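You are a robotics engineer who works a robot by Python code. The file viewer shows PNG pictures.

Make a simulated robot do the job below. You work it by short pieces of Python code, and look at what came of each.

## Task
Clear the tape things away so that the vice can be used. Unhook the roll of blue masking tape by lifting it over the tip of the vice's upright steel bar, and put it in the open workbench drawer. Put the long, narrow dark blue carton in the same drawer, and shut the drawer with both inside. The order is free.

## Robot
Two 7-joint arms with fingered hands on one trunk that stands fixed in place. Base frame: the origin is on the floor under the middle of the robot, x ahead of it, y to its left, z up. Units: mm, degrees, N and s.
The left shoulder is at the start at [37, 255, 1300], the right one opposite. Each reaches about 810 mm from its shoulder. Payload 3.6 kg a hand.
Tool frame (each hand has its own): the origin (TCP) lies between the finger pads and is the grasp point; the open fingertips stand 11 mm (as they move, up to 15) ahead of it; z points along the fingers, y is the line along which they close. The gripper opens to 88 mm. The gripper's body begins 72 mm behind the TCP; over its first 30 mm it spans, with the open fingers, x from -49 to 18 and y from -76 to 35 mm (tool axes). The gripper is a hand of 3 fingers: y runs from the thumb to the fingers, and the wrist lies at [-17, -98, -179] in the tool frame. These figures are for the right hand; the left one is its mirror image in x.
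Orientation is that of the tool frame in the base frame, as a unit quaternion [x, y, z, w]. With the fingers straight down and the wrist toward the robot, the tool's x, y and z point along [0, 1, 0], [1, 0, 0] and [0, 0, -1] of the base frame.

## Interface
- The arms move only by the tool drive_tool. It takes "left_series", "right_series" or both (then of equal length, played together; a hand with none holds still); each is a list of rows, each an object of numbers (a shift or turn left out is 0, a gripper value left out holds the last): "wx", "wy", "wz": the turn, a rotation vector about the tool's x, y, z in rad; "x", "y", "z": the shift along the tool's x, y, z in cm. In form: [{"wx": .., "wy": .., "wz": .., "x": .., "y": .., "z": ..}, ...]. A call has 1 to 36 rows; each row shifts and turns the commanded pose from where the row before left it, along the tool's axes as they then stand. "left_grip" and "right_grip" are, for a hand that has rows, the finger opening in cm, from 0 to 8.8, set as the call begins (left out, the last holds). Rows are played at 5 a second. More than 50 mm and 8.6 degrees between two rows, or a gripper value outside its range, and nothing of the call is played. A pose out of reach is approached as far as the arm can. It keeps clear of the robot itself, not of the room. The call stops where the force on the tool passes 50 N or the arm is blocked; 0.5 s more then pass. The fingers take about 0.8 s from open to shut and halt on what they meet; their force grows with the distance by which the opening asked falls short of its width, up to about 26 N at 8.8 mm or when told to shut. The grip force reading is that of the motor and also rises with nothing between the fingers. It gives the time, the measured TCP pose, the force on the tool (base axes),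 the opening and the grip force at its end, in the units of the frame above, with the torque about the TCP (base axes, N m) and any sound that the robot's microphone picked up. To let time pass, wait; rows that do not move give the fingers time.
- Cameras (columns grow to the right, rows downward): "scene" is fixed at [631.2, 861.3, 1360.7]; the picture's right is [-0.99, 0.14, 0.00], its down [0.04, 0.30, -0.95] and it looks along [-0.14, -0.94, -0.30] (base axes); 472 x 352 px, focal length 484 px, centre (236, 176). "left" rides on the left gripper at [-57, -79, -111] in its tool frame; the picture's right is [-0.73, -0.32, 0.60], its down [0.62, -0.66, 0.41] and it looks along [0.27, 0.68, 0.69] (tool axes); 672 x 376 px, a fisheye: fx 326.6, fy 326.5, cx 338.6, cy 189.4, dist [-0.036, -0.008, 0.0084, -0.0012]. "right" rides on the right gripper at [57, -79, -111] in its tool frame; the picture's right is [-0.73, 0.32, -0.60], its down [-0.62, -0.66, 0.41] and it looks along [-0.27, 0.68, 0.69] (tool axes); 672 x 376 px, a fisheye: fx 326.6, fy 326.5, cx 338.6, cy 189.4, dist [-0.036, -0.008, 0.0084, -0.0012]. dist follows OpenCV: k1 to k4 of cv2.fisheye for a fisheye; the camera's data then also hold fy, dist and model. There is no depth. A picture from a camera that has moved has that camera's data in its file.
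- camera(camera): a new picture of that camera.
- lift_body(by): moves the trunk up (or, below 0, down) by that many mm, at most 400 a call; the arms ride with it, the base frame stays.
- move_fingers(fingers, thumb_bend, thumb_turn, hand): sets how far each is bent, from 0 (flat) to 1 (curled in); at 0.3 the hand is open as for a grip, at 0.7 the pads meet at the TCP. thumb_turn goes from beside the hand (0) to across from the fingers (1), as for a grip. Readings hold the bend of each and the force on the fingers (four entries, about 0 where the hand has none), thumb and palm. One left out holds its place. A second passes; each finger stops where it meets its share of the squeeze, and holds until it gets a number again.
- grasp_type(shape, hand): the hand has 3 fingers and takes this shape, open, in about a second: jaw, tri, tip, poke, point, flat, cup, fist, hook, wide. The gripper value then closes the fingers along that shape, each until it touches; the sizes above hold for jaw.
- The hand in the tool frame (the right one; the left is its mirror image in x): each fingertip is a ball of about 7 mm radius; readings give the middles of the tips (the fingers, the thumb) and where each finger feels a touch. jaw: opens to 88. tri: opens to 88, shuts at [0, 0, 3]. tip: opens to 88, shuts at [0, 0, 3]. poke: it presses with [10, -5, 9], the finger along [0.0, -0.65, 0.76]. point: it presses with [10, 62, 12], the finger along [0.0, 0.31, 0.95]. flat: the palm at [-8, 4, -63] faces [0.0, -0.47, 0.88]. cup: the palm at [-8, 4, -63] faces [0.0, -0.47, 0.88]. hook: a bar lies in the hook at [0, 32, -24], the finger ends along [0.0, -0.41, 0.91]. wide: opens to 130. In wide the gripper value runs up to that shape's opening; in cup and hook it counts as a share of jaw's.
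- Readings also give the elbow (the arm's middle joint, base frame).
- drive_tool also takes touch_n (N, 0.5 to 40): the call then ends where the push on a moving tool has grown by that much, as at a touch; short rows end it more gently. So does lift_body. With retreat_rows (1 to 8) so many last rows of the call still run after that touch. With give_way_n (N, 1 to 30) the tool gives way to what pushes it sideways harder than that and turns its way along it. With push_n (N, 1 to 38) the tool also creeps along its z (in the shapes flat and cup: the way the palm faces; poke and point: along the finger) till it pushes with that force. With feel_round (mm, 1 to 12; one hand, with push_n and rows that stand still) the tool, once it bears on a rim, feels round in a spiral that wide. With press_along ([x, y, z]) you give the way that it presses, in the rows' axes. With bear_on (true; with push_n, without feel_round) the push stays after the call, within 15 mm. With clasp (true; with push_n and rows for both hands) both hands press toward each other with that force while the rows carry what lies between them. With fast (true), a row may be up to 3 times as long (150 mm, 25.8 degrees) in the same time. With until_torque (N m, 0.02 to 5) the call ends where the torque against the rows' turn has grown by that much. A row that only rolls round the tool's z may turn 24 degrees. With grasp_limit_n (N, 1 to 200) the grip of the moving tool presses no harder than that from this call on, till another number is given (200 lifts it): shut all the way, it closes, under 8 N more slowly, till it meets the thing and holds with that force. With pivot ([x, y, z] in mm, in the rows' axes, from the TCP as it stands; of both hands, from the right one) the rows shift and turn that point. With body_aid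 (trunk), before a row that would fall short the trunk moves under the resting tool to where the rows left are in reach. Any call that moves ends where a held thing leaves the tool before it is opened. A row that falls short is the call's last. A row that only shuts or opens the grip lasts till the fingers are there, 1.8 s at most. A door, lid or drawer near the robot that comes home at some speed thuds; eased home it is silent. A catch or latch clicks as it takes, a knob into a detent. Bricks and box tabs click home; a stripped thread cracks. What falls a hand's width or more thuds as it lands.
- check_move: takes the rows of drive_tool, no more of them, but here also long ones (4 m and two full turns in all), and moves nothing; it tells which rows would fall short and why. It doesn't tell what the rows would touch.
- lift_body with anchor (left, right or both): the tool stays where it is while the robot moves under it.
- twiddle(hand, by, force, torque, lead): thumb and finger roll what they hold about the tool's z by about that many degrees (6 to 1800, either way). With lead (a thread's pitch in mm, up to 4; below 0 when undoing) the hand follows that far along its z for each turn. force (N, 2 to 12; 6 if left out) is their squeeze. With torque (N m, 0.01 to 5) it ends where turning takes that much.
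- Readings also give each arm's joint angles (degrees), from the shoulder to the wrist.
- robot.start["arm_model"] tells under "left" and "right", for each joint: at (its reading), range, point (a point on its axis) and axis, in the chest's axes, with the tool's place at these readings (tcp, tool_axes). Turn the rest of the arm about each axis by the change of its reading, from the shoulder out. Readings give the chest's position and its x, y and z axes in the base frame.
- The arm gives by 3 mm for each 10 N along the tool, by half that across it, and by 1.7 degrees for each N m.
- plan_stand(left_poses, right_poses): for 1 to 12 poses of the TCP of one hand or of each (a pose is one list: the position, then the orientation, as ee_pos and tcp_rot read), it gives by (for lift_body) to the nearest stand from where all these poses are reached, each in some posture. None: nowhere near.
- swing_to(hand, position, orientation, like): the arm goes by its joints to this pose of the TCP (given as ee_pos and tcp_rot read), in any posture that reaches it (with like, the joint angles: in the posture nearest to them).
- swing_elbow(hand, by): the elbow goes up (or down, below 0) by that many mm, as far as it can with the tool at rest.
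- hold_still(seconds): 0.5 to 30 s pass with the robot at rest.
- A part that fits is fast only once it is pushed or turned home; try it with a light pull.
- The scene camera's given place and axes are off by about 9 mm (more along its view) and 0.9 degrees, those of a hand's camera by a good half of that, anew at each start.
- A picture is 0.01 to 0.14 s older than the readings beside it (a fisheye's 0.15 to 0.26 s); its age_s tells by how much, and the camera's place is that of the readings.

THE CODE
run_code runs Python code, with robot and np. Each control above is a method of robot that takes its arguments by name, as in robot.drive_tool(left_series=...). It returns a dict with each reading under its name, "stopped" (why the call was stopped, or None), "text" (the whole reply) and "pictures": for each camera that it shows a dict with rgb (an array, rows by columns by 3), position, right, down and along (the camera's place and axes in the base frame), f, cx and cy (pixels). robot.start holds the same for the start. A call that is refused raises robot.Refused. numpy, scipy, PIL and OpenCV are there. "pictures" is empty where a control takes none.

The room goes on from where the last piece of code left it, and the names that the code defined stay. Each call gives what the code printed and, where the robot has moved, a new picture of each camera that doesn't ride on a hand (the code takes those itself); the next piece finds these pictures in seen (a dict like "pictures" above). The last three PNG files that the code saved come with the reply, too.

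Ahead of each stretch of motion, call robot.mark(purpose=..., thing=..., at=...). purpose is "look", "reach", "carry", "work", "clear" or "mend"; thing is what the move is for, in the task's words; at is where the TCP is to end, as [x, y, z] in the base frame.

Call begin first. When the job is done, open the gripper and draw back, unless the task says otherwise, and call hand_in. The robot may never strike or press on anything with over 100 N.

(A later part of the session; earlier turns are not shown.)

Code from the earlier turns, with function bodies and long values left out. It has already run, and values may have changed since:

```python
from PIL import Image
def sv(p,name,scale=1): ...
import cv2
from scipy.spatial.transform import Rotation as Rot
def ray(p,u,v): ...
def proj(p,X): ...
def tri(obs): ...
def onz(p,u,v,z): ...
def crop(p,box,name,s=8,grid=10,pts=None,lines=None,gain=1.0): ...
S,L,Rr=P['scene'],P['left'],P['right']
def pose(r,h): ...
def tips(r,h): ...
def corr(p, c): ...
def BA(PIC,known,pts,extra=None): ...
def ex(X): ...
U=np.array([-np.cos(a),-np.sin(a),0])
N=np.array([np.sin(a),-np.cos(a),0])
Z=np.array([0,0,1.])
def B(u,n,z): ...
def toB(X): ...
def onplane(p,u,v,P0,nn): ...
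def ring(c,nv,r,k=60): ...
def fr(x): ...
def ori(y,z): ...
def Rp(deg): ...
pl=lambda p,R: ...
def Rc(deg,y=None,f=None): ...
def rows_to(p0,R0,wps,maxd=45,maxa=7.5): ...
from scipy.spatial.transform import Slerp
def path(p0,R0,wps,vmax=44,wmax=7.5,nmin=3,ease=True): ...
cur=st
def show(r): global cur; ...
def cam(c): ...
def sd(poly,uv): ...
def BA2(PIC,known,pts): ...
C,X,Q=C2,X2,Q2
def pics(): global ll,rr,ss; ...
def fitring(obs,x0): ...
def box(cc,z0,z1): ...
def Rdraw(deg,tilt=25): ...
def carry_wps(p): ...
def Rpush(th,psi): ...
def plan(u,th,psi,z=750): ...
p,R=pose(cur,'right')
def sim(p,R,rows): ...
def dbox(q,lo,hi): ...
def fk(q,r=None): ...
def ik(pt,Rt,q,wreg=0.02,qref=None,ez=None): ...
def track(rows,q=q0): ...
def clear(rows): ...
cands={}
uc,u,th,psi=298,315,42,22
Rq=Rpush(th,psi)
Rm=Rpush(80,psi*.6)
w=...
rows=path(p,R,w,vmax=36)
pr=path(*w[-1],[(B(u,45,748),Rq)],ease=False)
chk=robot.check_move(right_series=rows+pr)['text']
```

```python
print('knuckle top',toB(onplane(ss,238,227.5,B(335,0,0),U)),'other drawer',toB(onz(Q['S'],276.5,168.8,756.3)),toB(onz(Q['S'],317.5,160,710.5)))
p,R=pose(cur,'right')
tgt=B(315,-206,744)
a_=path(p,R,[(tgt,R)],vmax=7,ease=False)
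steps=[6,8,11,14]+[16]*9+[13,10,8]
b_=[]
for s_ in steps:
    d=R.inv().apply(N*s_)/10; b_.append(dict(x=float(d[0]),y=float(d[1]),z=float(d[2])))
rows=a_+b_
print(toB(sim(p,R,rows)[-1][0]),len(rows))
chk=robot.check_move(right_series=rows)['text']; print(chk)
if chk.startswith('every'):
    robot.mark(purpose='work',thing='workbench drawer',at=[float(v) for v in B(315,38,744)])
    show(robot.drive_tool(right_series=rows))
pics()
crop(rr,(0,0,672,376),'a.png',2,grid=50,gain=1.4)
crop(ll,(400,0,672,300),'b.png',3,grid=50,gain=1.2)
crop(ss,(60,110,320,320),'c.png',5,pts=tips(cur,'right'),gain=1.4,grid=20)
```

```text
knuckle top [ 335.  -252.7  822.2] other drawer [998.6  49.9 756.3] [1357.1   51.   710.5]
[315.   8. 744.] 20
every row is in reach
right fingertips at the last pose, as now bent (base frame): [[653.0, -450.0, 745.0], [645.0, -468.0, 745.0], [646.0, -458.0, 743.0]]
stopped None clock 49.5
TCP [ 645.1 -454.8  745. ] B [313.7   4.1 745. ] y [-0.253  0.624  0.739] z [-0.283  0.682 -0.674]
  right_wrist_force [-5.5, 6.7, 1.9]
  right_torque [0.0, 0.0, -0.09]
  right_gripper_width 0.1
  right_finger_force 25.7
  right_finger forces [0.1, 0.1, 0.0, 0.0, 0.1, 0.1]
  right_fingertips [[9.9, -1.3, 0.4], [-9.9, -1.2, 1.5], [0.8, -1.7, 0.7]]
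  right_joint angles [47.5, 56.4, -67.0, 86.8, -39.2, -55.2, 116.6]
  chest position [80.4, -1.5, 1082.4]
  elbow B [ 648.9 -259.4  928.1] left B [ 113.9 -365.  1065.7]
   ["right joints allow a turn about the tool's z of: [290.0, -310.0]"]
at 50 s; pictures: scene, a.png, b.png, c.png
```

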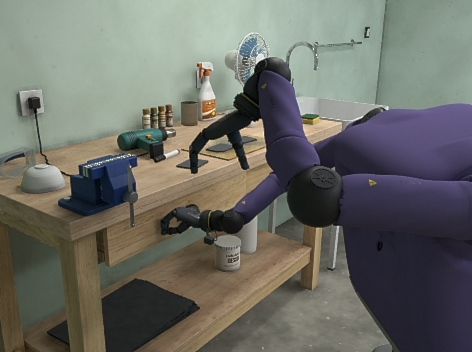

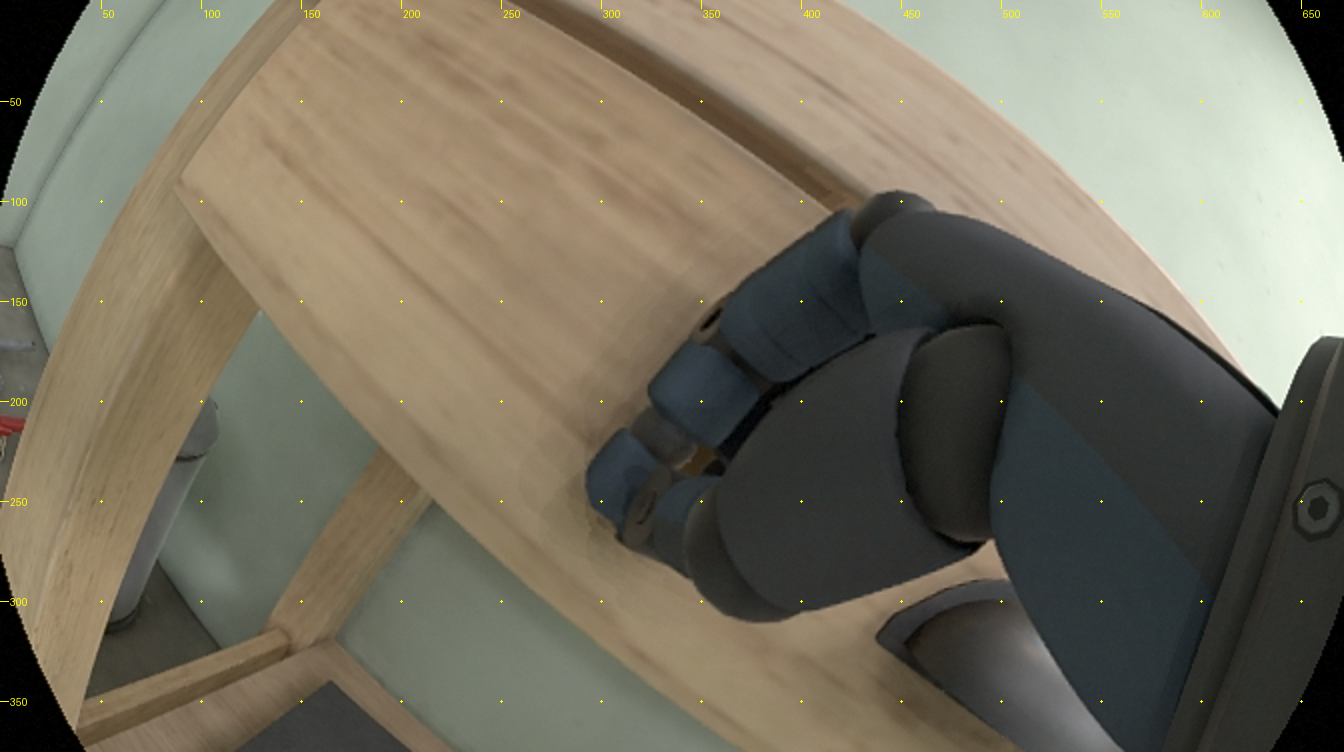

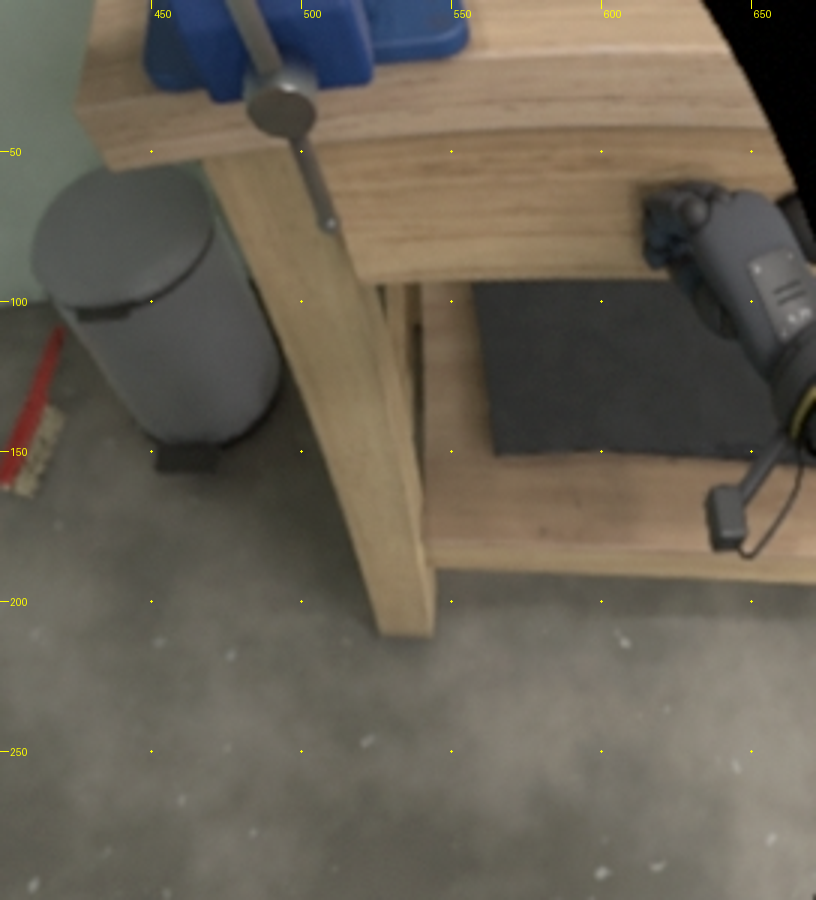

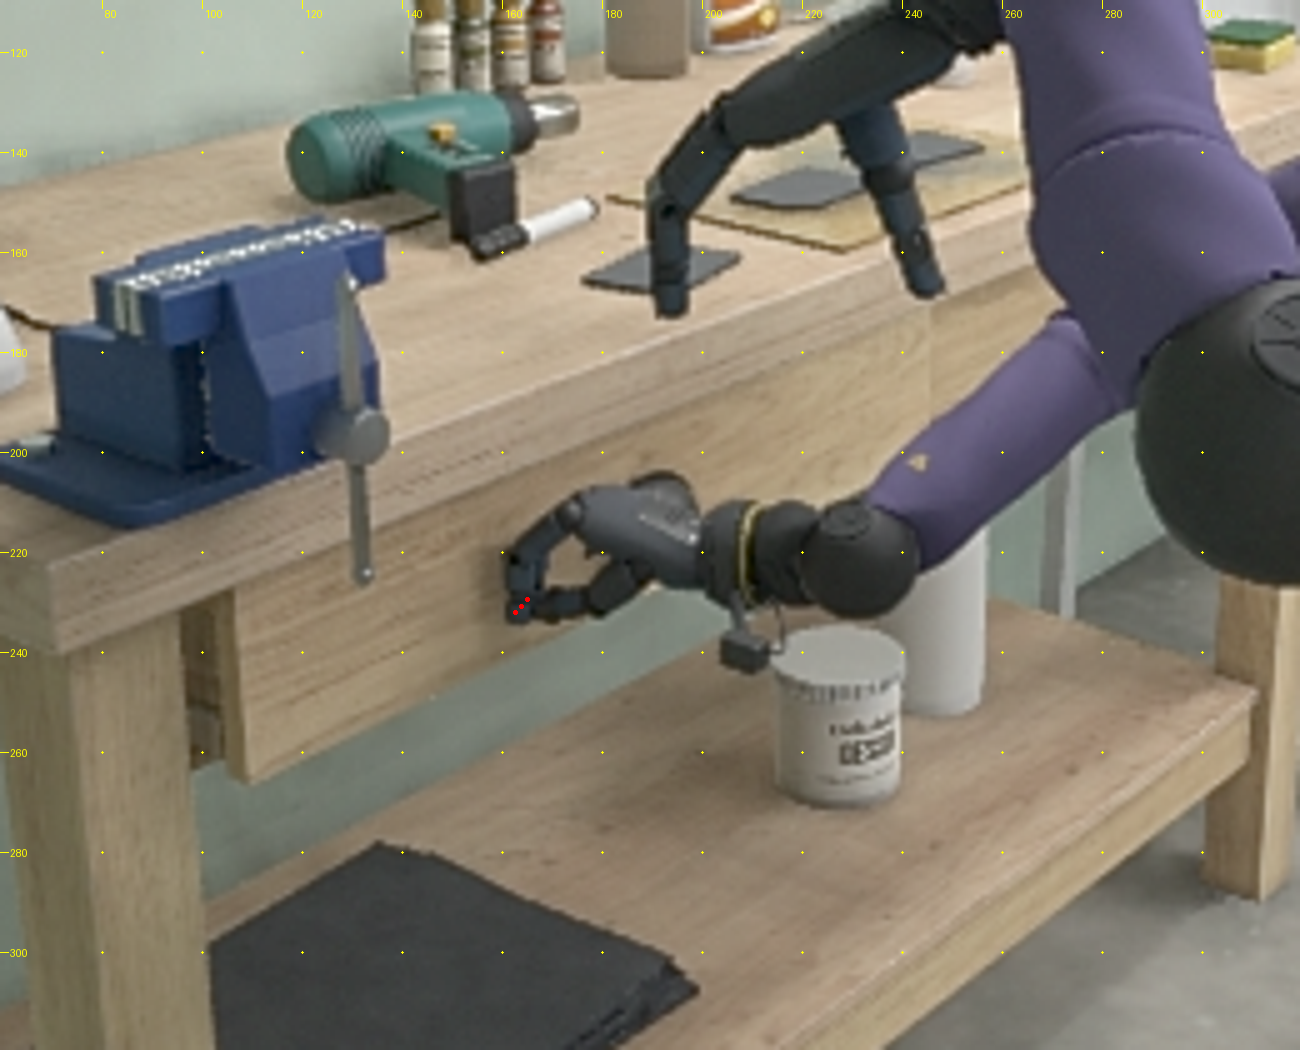

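```python
p,R=pose(cur,'right')
rows=path(p,R,[(p+51*N,R)],vmax=3,ease=False)
chk=robot.check_move(right_series=rows)['text']; print(chk)
if chk.startswith('every'):
    show(robot.drive_tool(right_series=rows,touch_n=9))
pics()
crop(rr,(0,0,672,376),'a.png',2,grid=50,gain=1.4)
crop(ll,(400,0,672,300),'b.png',3,grid=50,gain=1.2)
crop(ss,(60,110,320,320),'c.png',5,pts=tips(cur,'right'),gain=1.4,grid=20)
```

```text
every row is in reach
right fingertips at the last pose, as now bent (base frame): [[686.0, -485.0, 745.0], [678.0, -503.0, 745.0], [682.0, -494.0, 745.0]]
stopped stopped in row 17 (right hand): the force on the tool changed by as much as was asked; the commanded pose now lies on the row's line, as far along as the tool got clock 53.6
TCP [ 676.2 -485.7  746.3] B [313.2  47.9 746.3] y [-0.249  0.623  0.742] z [-0.278  0.688 -0.671]
  right_wrist_force [-3.5, 2.8, 0.2]
  right_torque [-0.02, 0.01, -0.04]
  right_gripper_width 0.1
  right_finger_force 26.0
  right_finger forces [0.0, 0.1, 0.0, 0.1, 0.1, 0.0]
  right_fingertips [[10.1, -0.9, 1.9], [-9.9, -1.2, 1.5], [0.8, -1.7, 0.7]]
  right_joint angles [51.3, 53.7, -67.0, 75.9, -40.7, -47.6, 119.6]
  chest position [81.0, -0.8, 1082.8]
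  elbow B [ 627.3 -257.   927.2] left B [ 114.  -364.5 1065.6]
   ["right joints allow a turn about the tool's z of: [280.0, -50.0]", 'heard: click', "stopped in row 17 (right hand): the force on the tool changed by as much as was asked; the commanded pose now lies on the row's line, as far along as the tool got"]
at 54 s; pictures: scene, a.png, b.png, c.png
```

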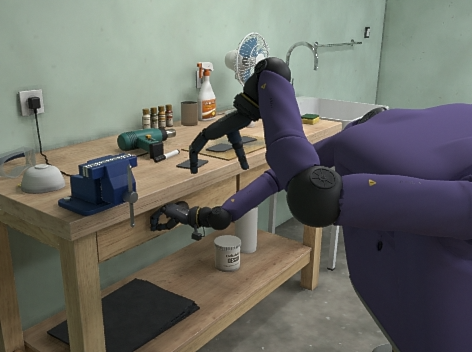

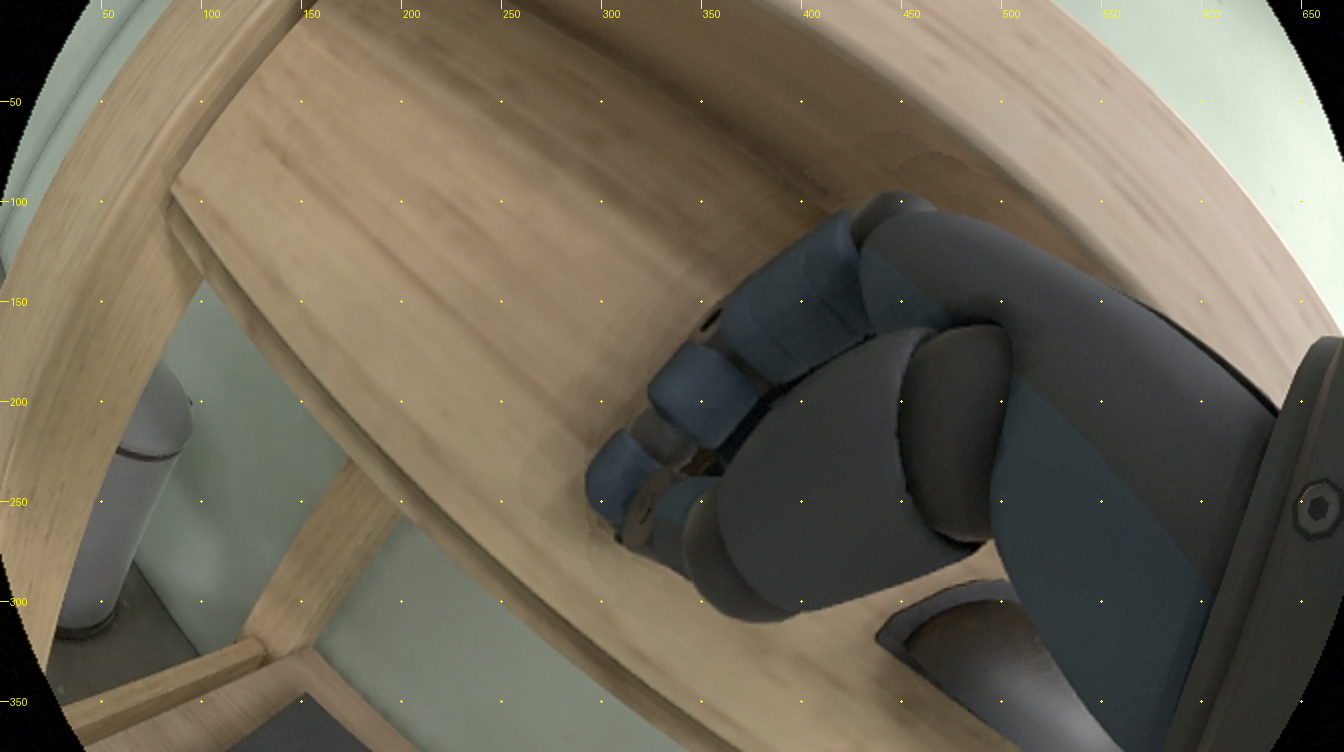

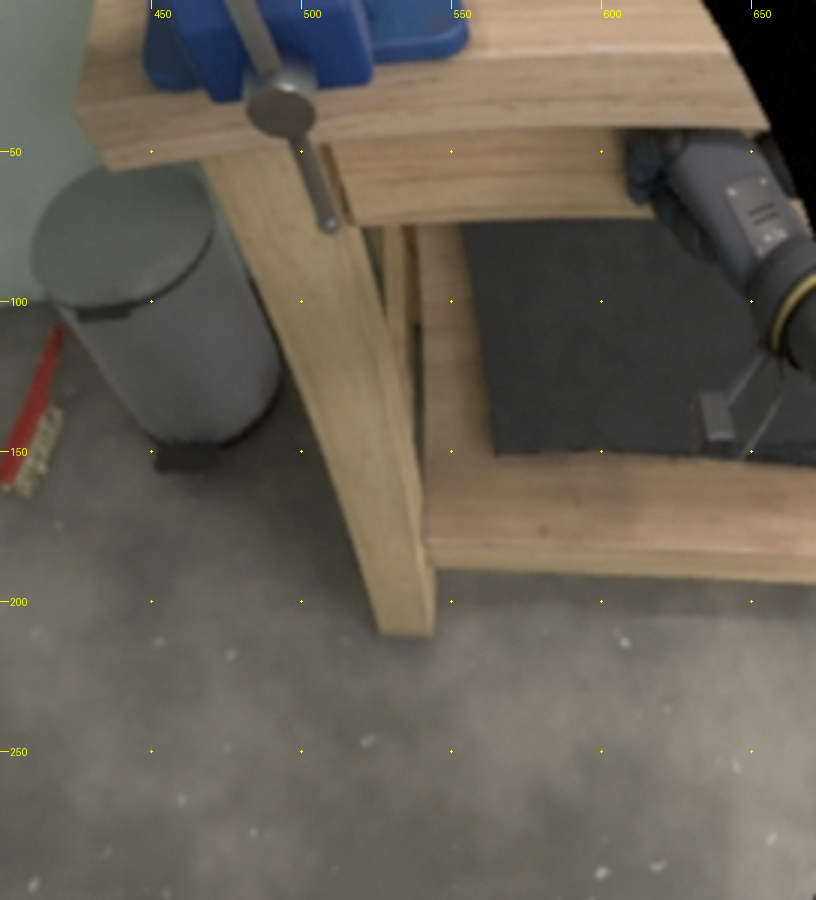

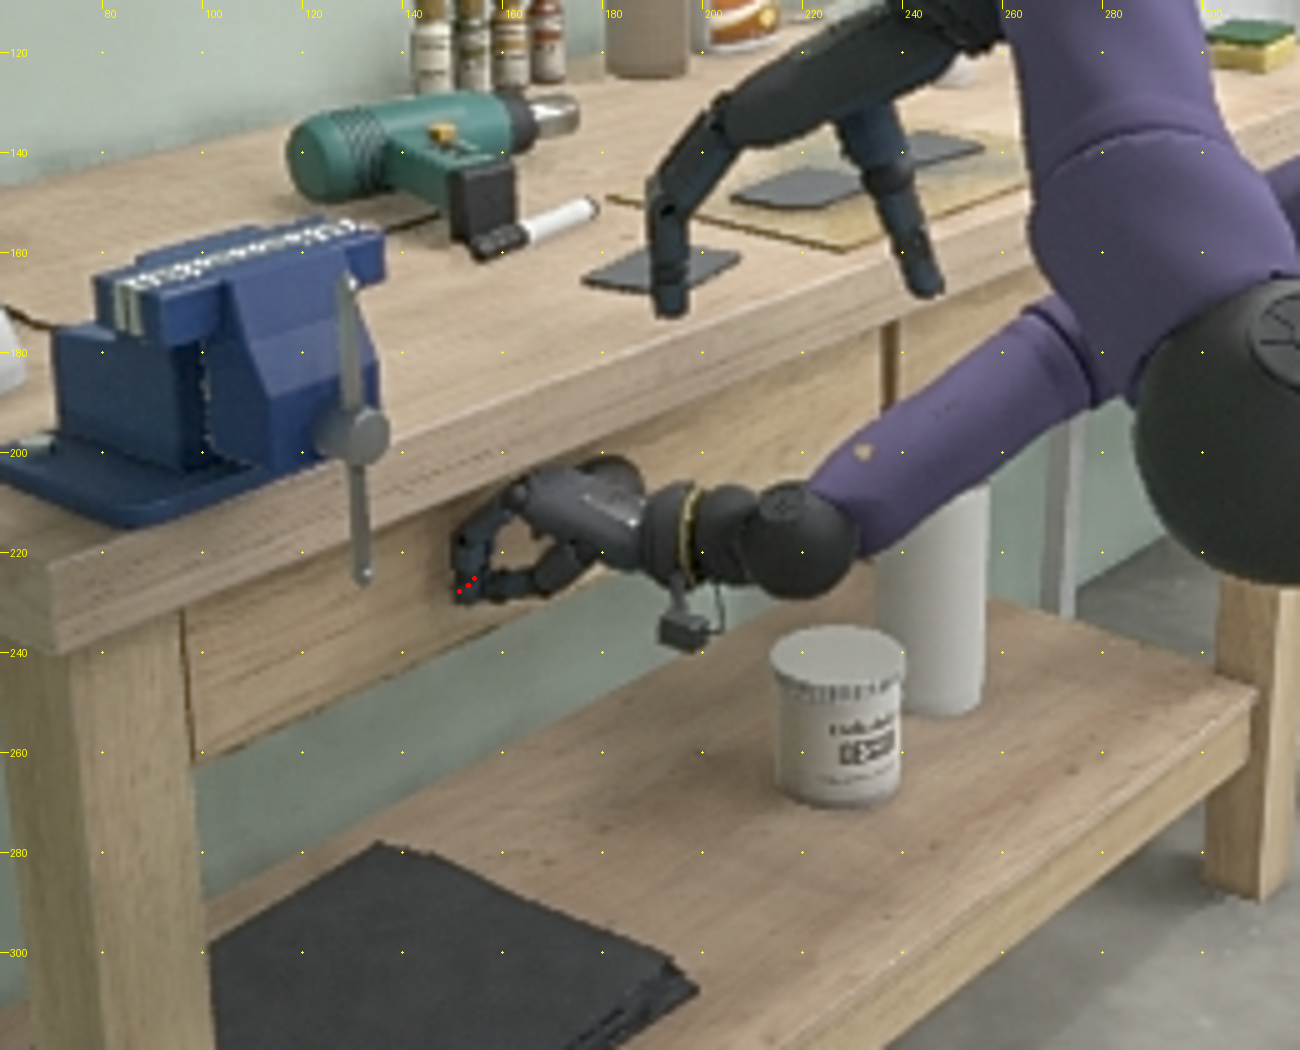

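```python
p,R=pose(cur,'right')
e1=p-85*N-2*Z; e2=p-190*N+25*Z+10*U
r1=path(p,R,[(e1,R)],vmax=32); r2_=path(e1,R,[(e2,R)],vmax=32)
chk=robot.check_move(right_series=r1+r2_)['text']; print(chk)
if chk.startswith('every'):
    robot.mark(purpose='clear',thing='workbench drawer',at=[float(v) for v in e2])
    show(robot.drive_tool(right_series=r1))
    if cur['stopped'] is None: show(robot.drive_tool(right_series=r2_,right_grip=8.8))
pics()
crop(rr,(0,0,672,376),'a.png',2,grid=0,gain=1.4)
sv(ss,'c.png',3)
d=np.abs(cv2.GaussianBlur(ss['rgb'],(3,3),0).astype(int)-cv2.GaussianBlur(S['rgb'],(3,3),0).astype(int)).max(2)
Image.fromarray(np.clip(d*4,0,255).astype(np.uint8)).resize((944,704)).save('b.png')
```

```text
every row is in reach
right fingertips at the last pose, as now bent (base frame): [[539.0, -350.0, 769.0], [531.0, -369.0, 769.0], [535.0, -359.0, 769.0]]
stopped None clock 55.2
TCP [ 617.  -426.2  743.7] B [313.7 -36.  743.7] y [-0.251  0.623  0.741] z [-0.277  0.687 -0.672]
  right_wrist_force [-0.7, 0.4, 1.1]
  right_torque [0.01, 0.01, -0.01]
  right_gripper_width 0.1
  right_finger_force 26.3
  right_finger forces [0.0, 0.0, 0.1, 0.0, 0.1, 0.1]
  right_fingertips [[9.6, -0.3, 2.4], [-10.3, 0.0, 2.1], [-0.5, -1.1, 1.1]]
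  right_joint angles [43.7, 57.2, -66.6, 95.2, -39.6, -62.5, 114.0]
  chest position [81.2, -1.0, 1082.8]
  elbow B [ 658.8 -269.   923.1] left B [ 113.9 -364.6 1065.6]
   ["right joints allow a turn about the tool's z of: [300.0, -310.0]"]
stopped None clock 56.8
TCP [ 535.  -358.8  771.4] B [ 325.  -141.6  771.4] y [-0.251  0.623  0.741] z [-0.277  0.687 -0.672]
  right_wrist_force [-0.1, 0.2, -1.0]
  right_torque [0.02, -0.01, 0.0]
  right_gripper_width 82.9
  right_finger_force 0.0
  right_finger forces [0.0, 0.1, 0.0, 0.0, 0.1, 0.0]
  right_fingertips [[9.6, 50.5, 3.8], [-9.5, 51.4, 4.6], [-0.2, -51.7, 1.3]]
  right_joint angles [37.5, 60.4, -68.7, 117.9, -41.1, -80.9, 106.7]
  chest position [80.4, -1.1, 1082.8]
  elbow B [ 683.1 -279.6  926.3] left B [ 113.9 -364.6 1065.6]
   ["right joints allow a turn about the tool's z of: [190.0, -80.0]"]
at 57 s; pictures: scene, a.png, c.png, b.png
```

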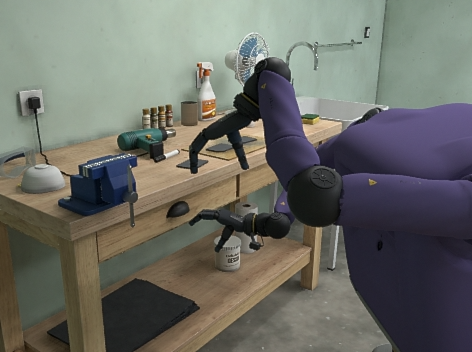

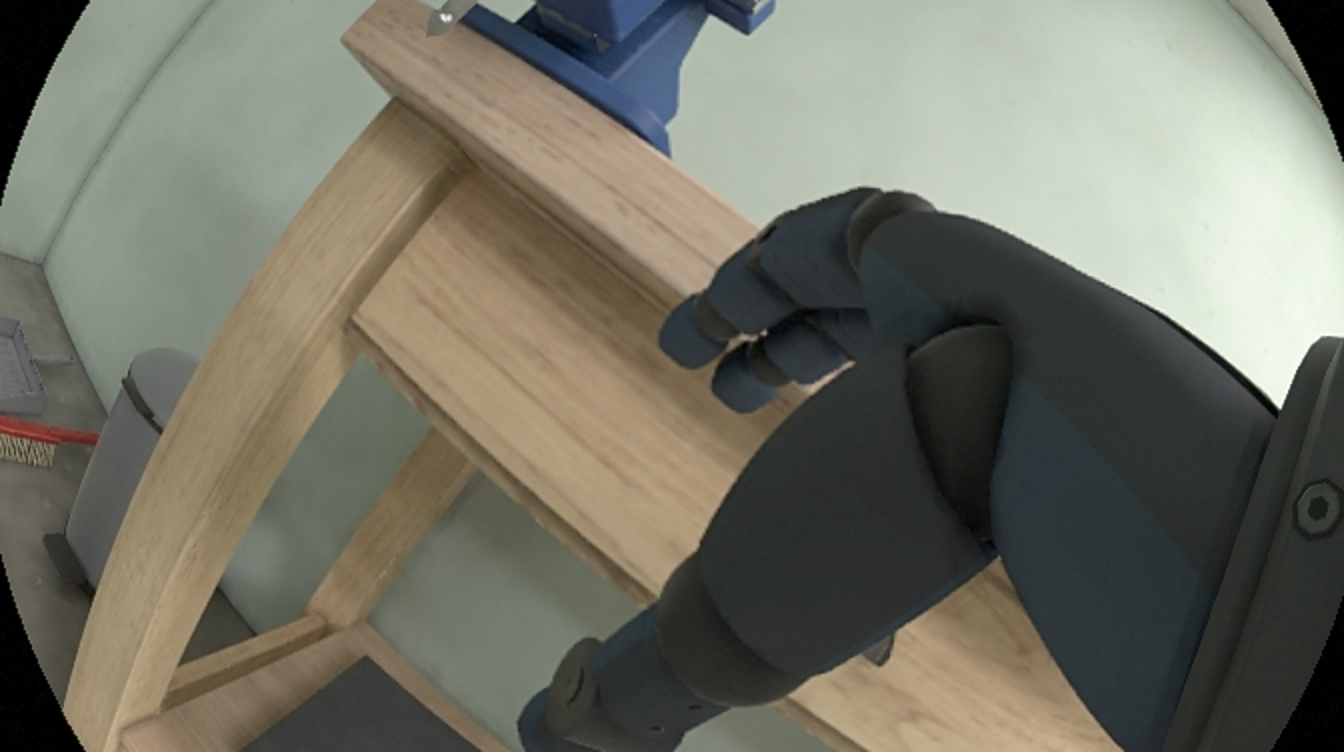

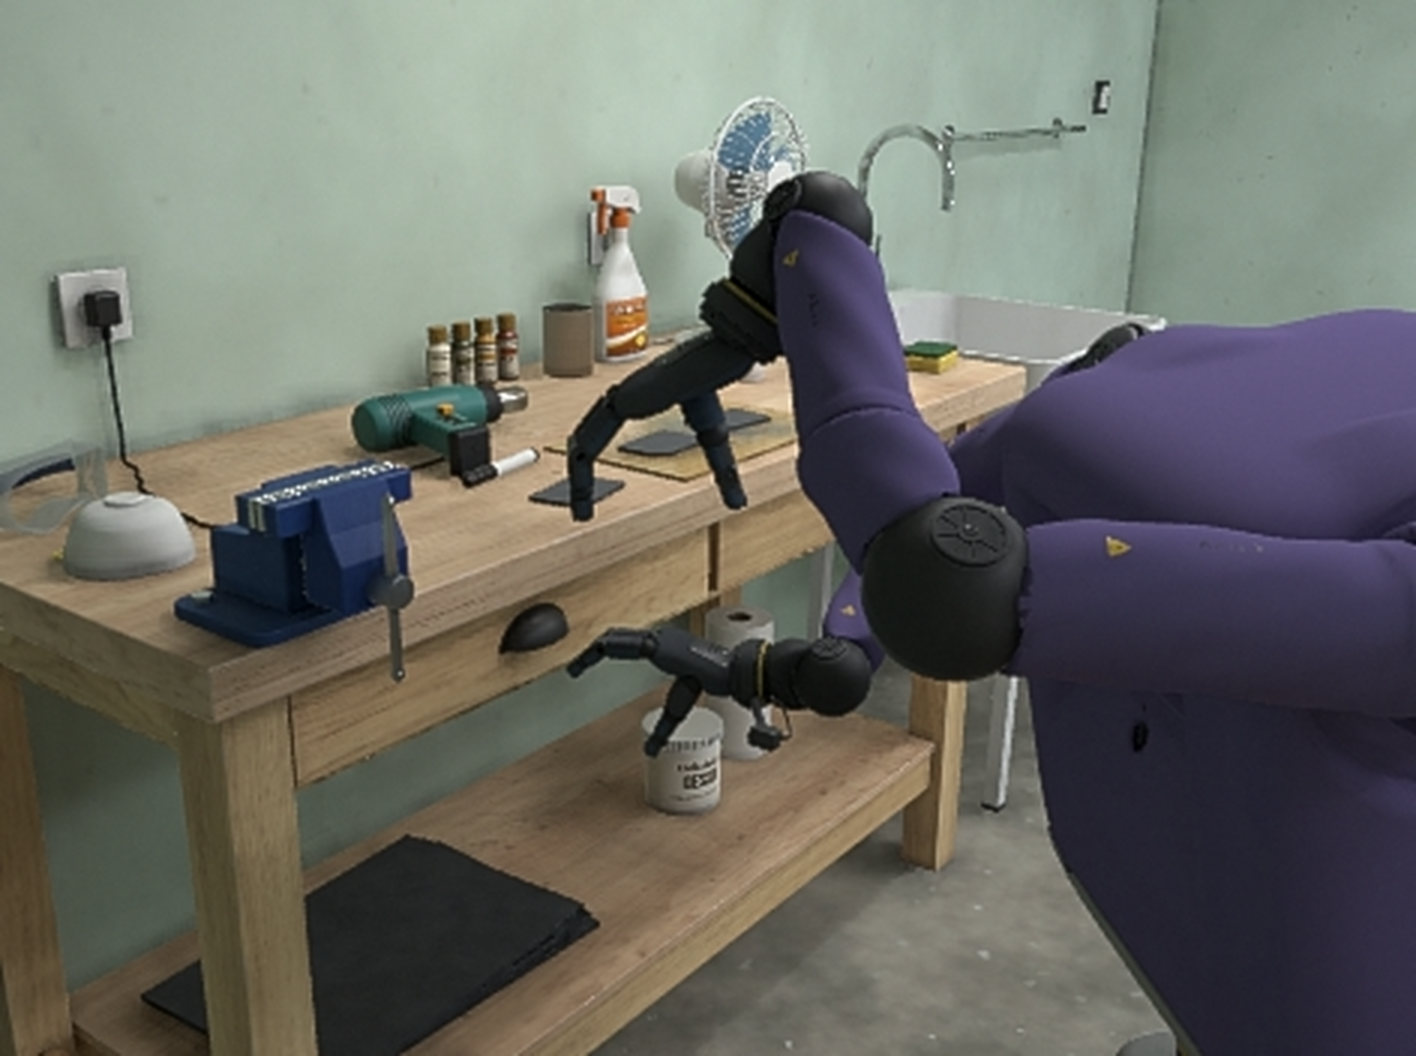

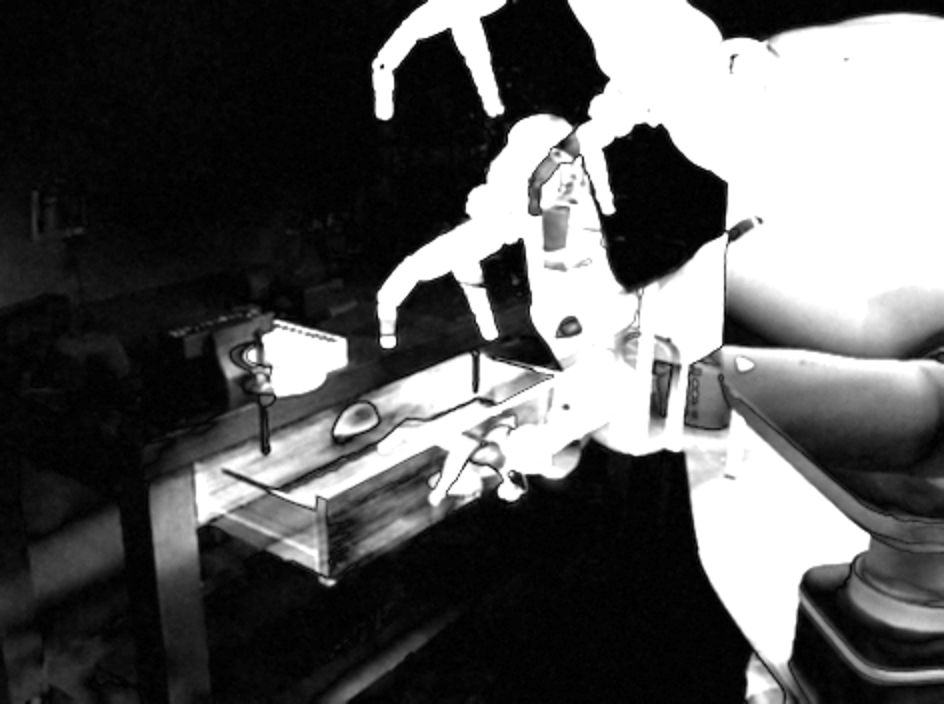

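```python
print('this drawer: handle',toB(onz(ss,166.3,217.3,756.3)),'corner',toB(onz(ss,98.8,262,710.5)),'right corner',toB(onz(ss,235.8,199.5,710.5)),'neighbour corner',toB(onz(ss,239.5,197.8,710.5)))
crop(ss,(80,160,280,280),'a.png',7,gain=1.3)
```

```text
this drawer: handle [367.4  46.5 756.3] corner [111.7  48.6 710.5] right corner [715.3  41.4 710.5] neighbour corner [737.5  41.2 710.5]
at 57 s; pictures: a.png
```

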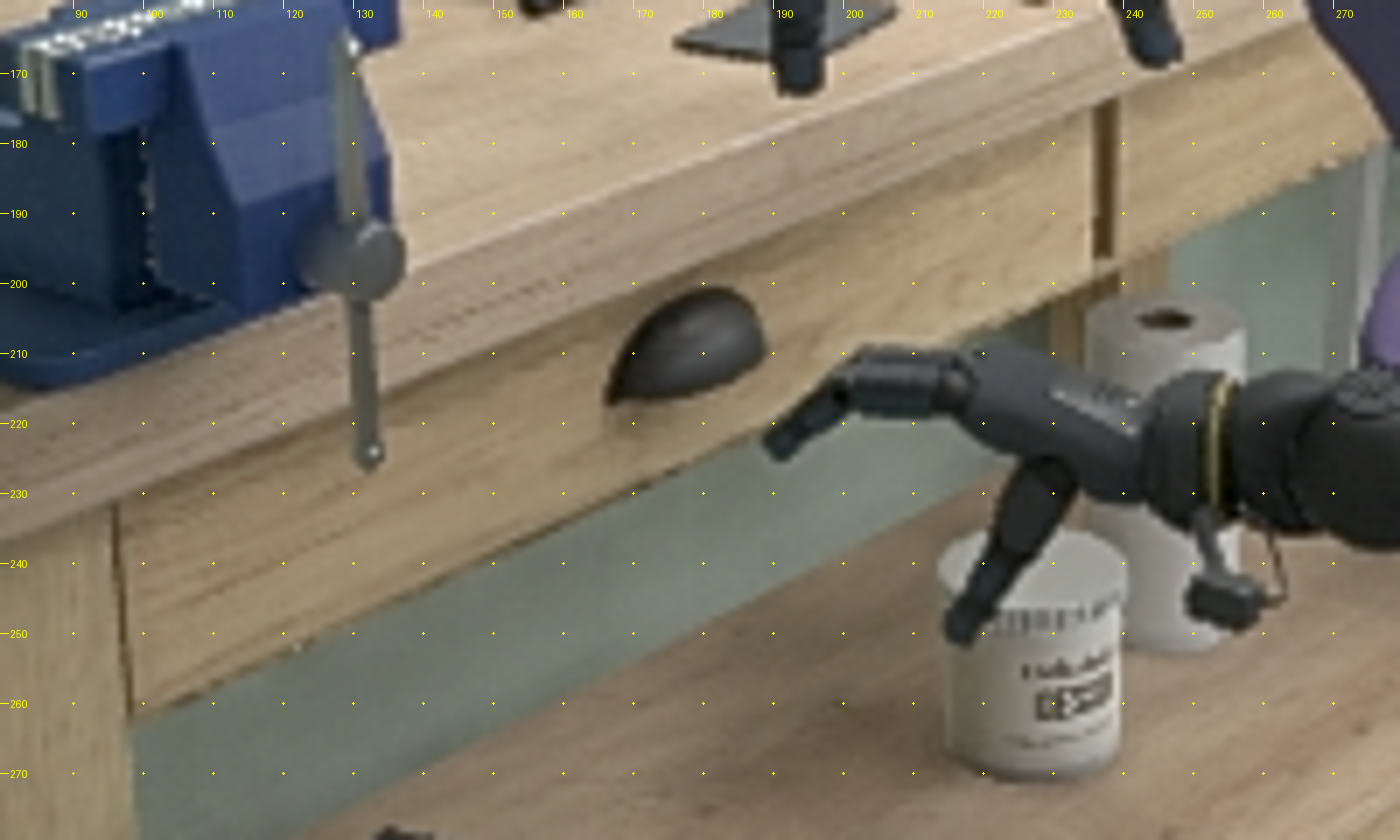

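Request:
hand_in()

```text
Handed in.
```

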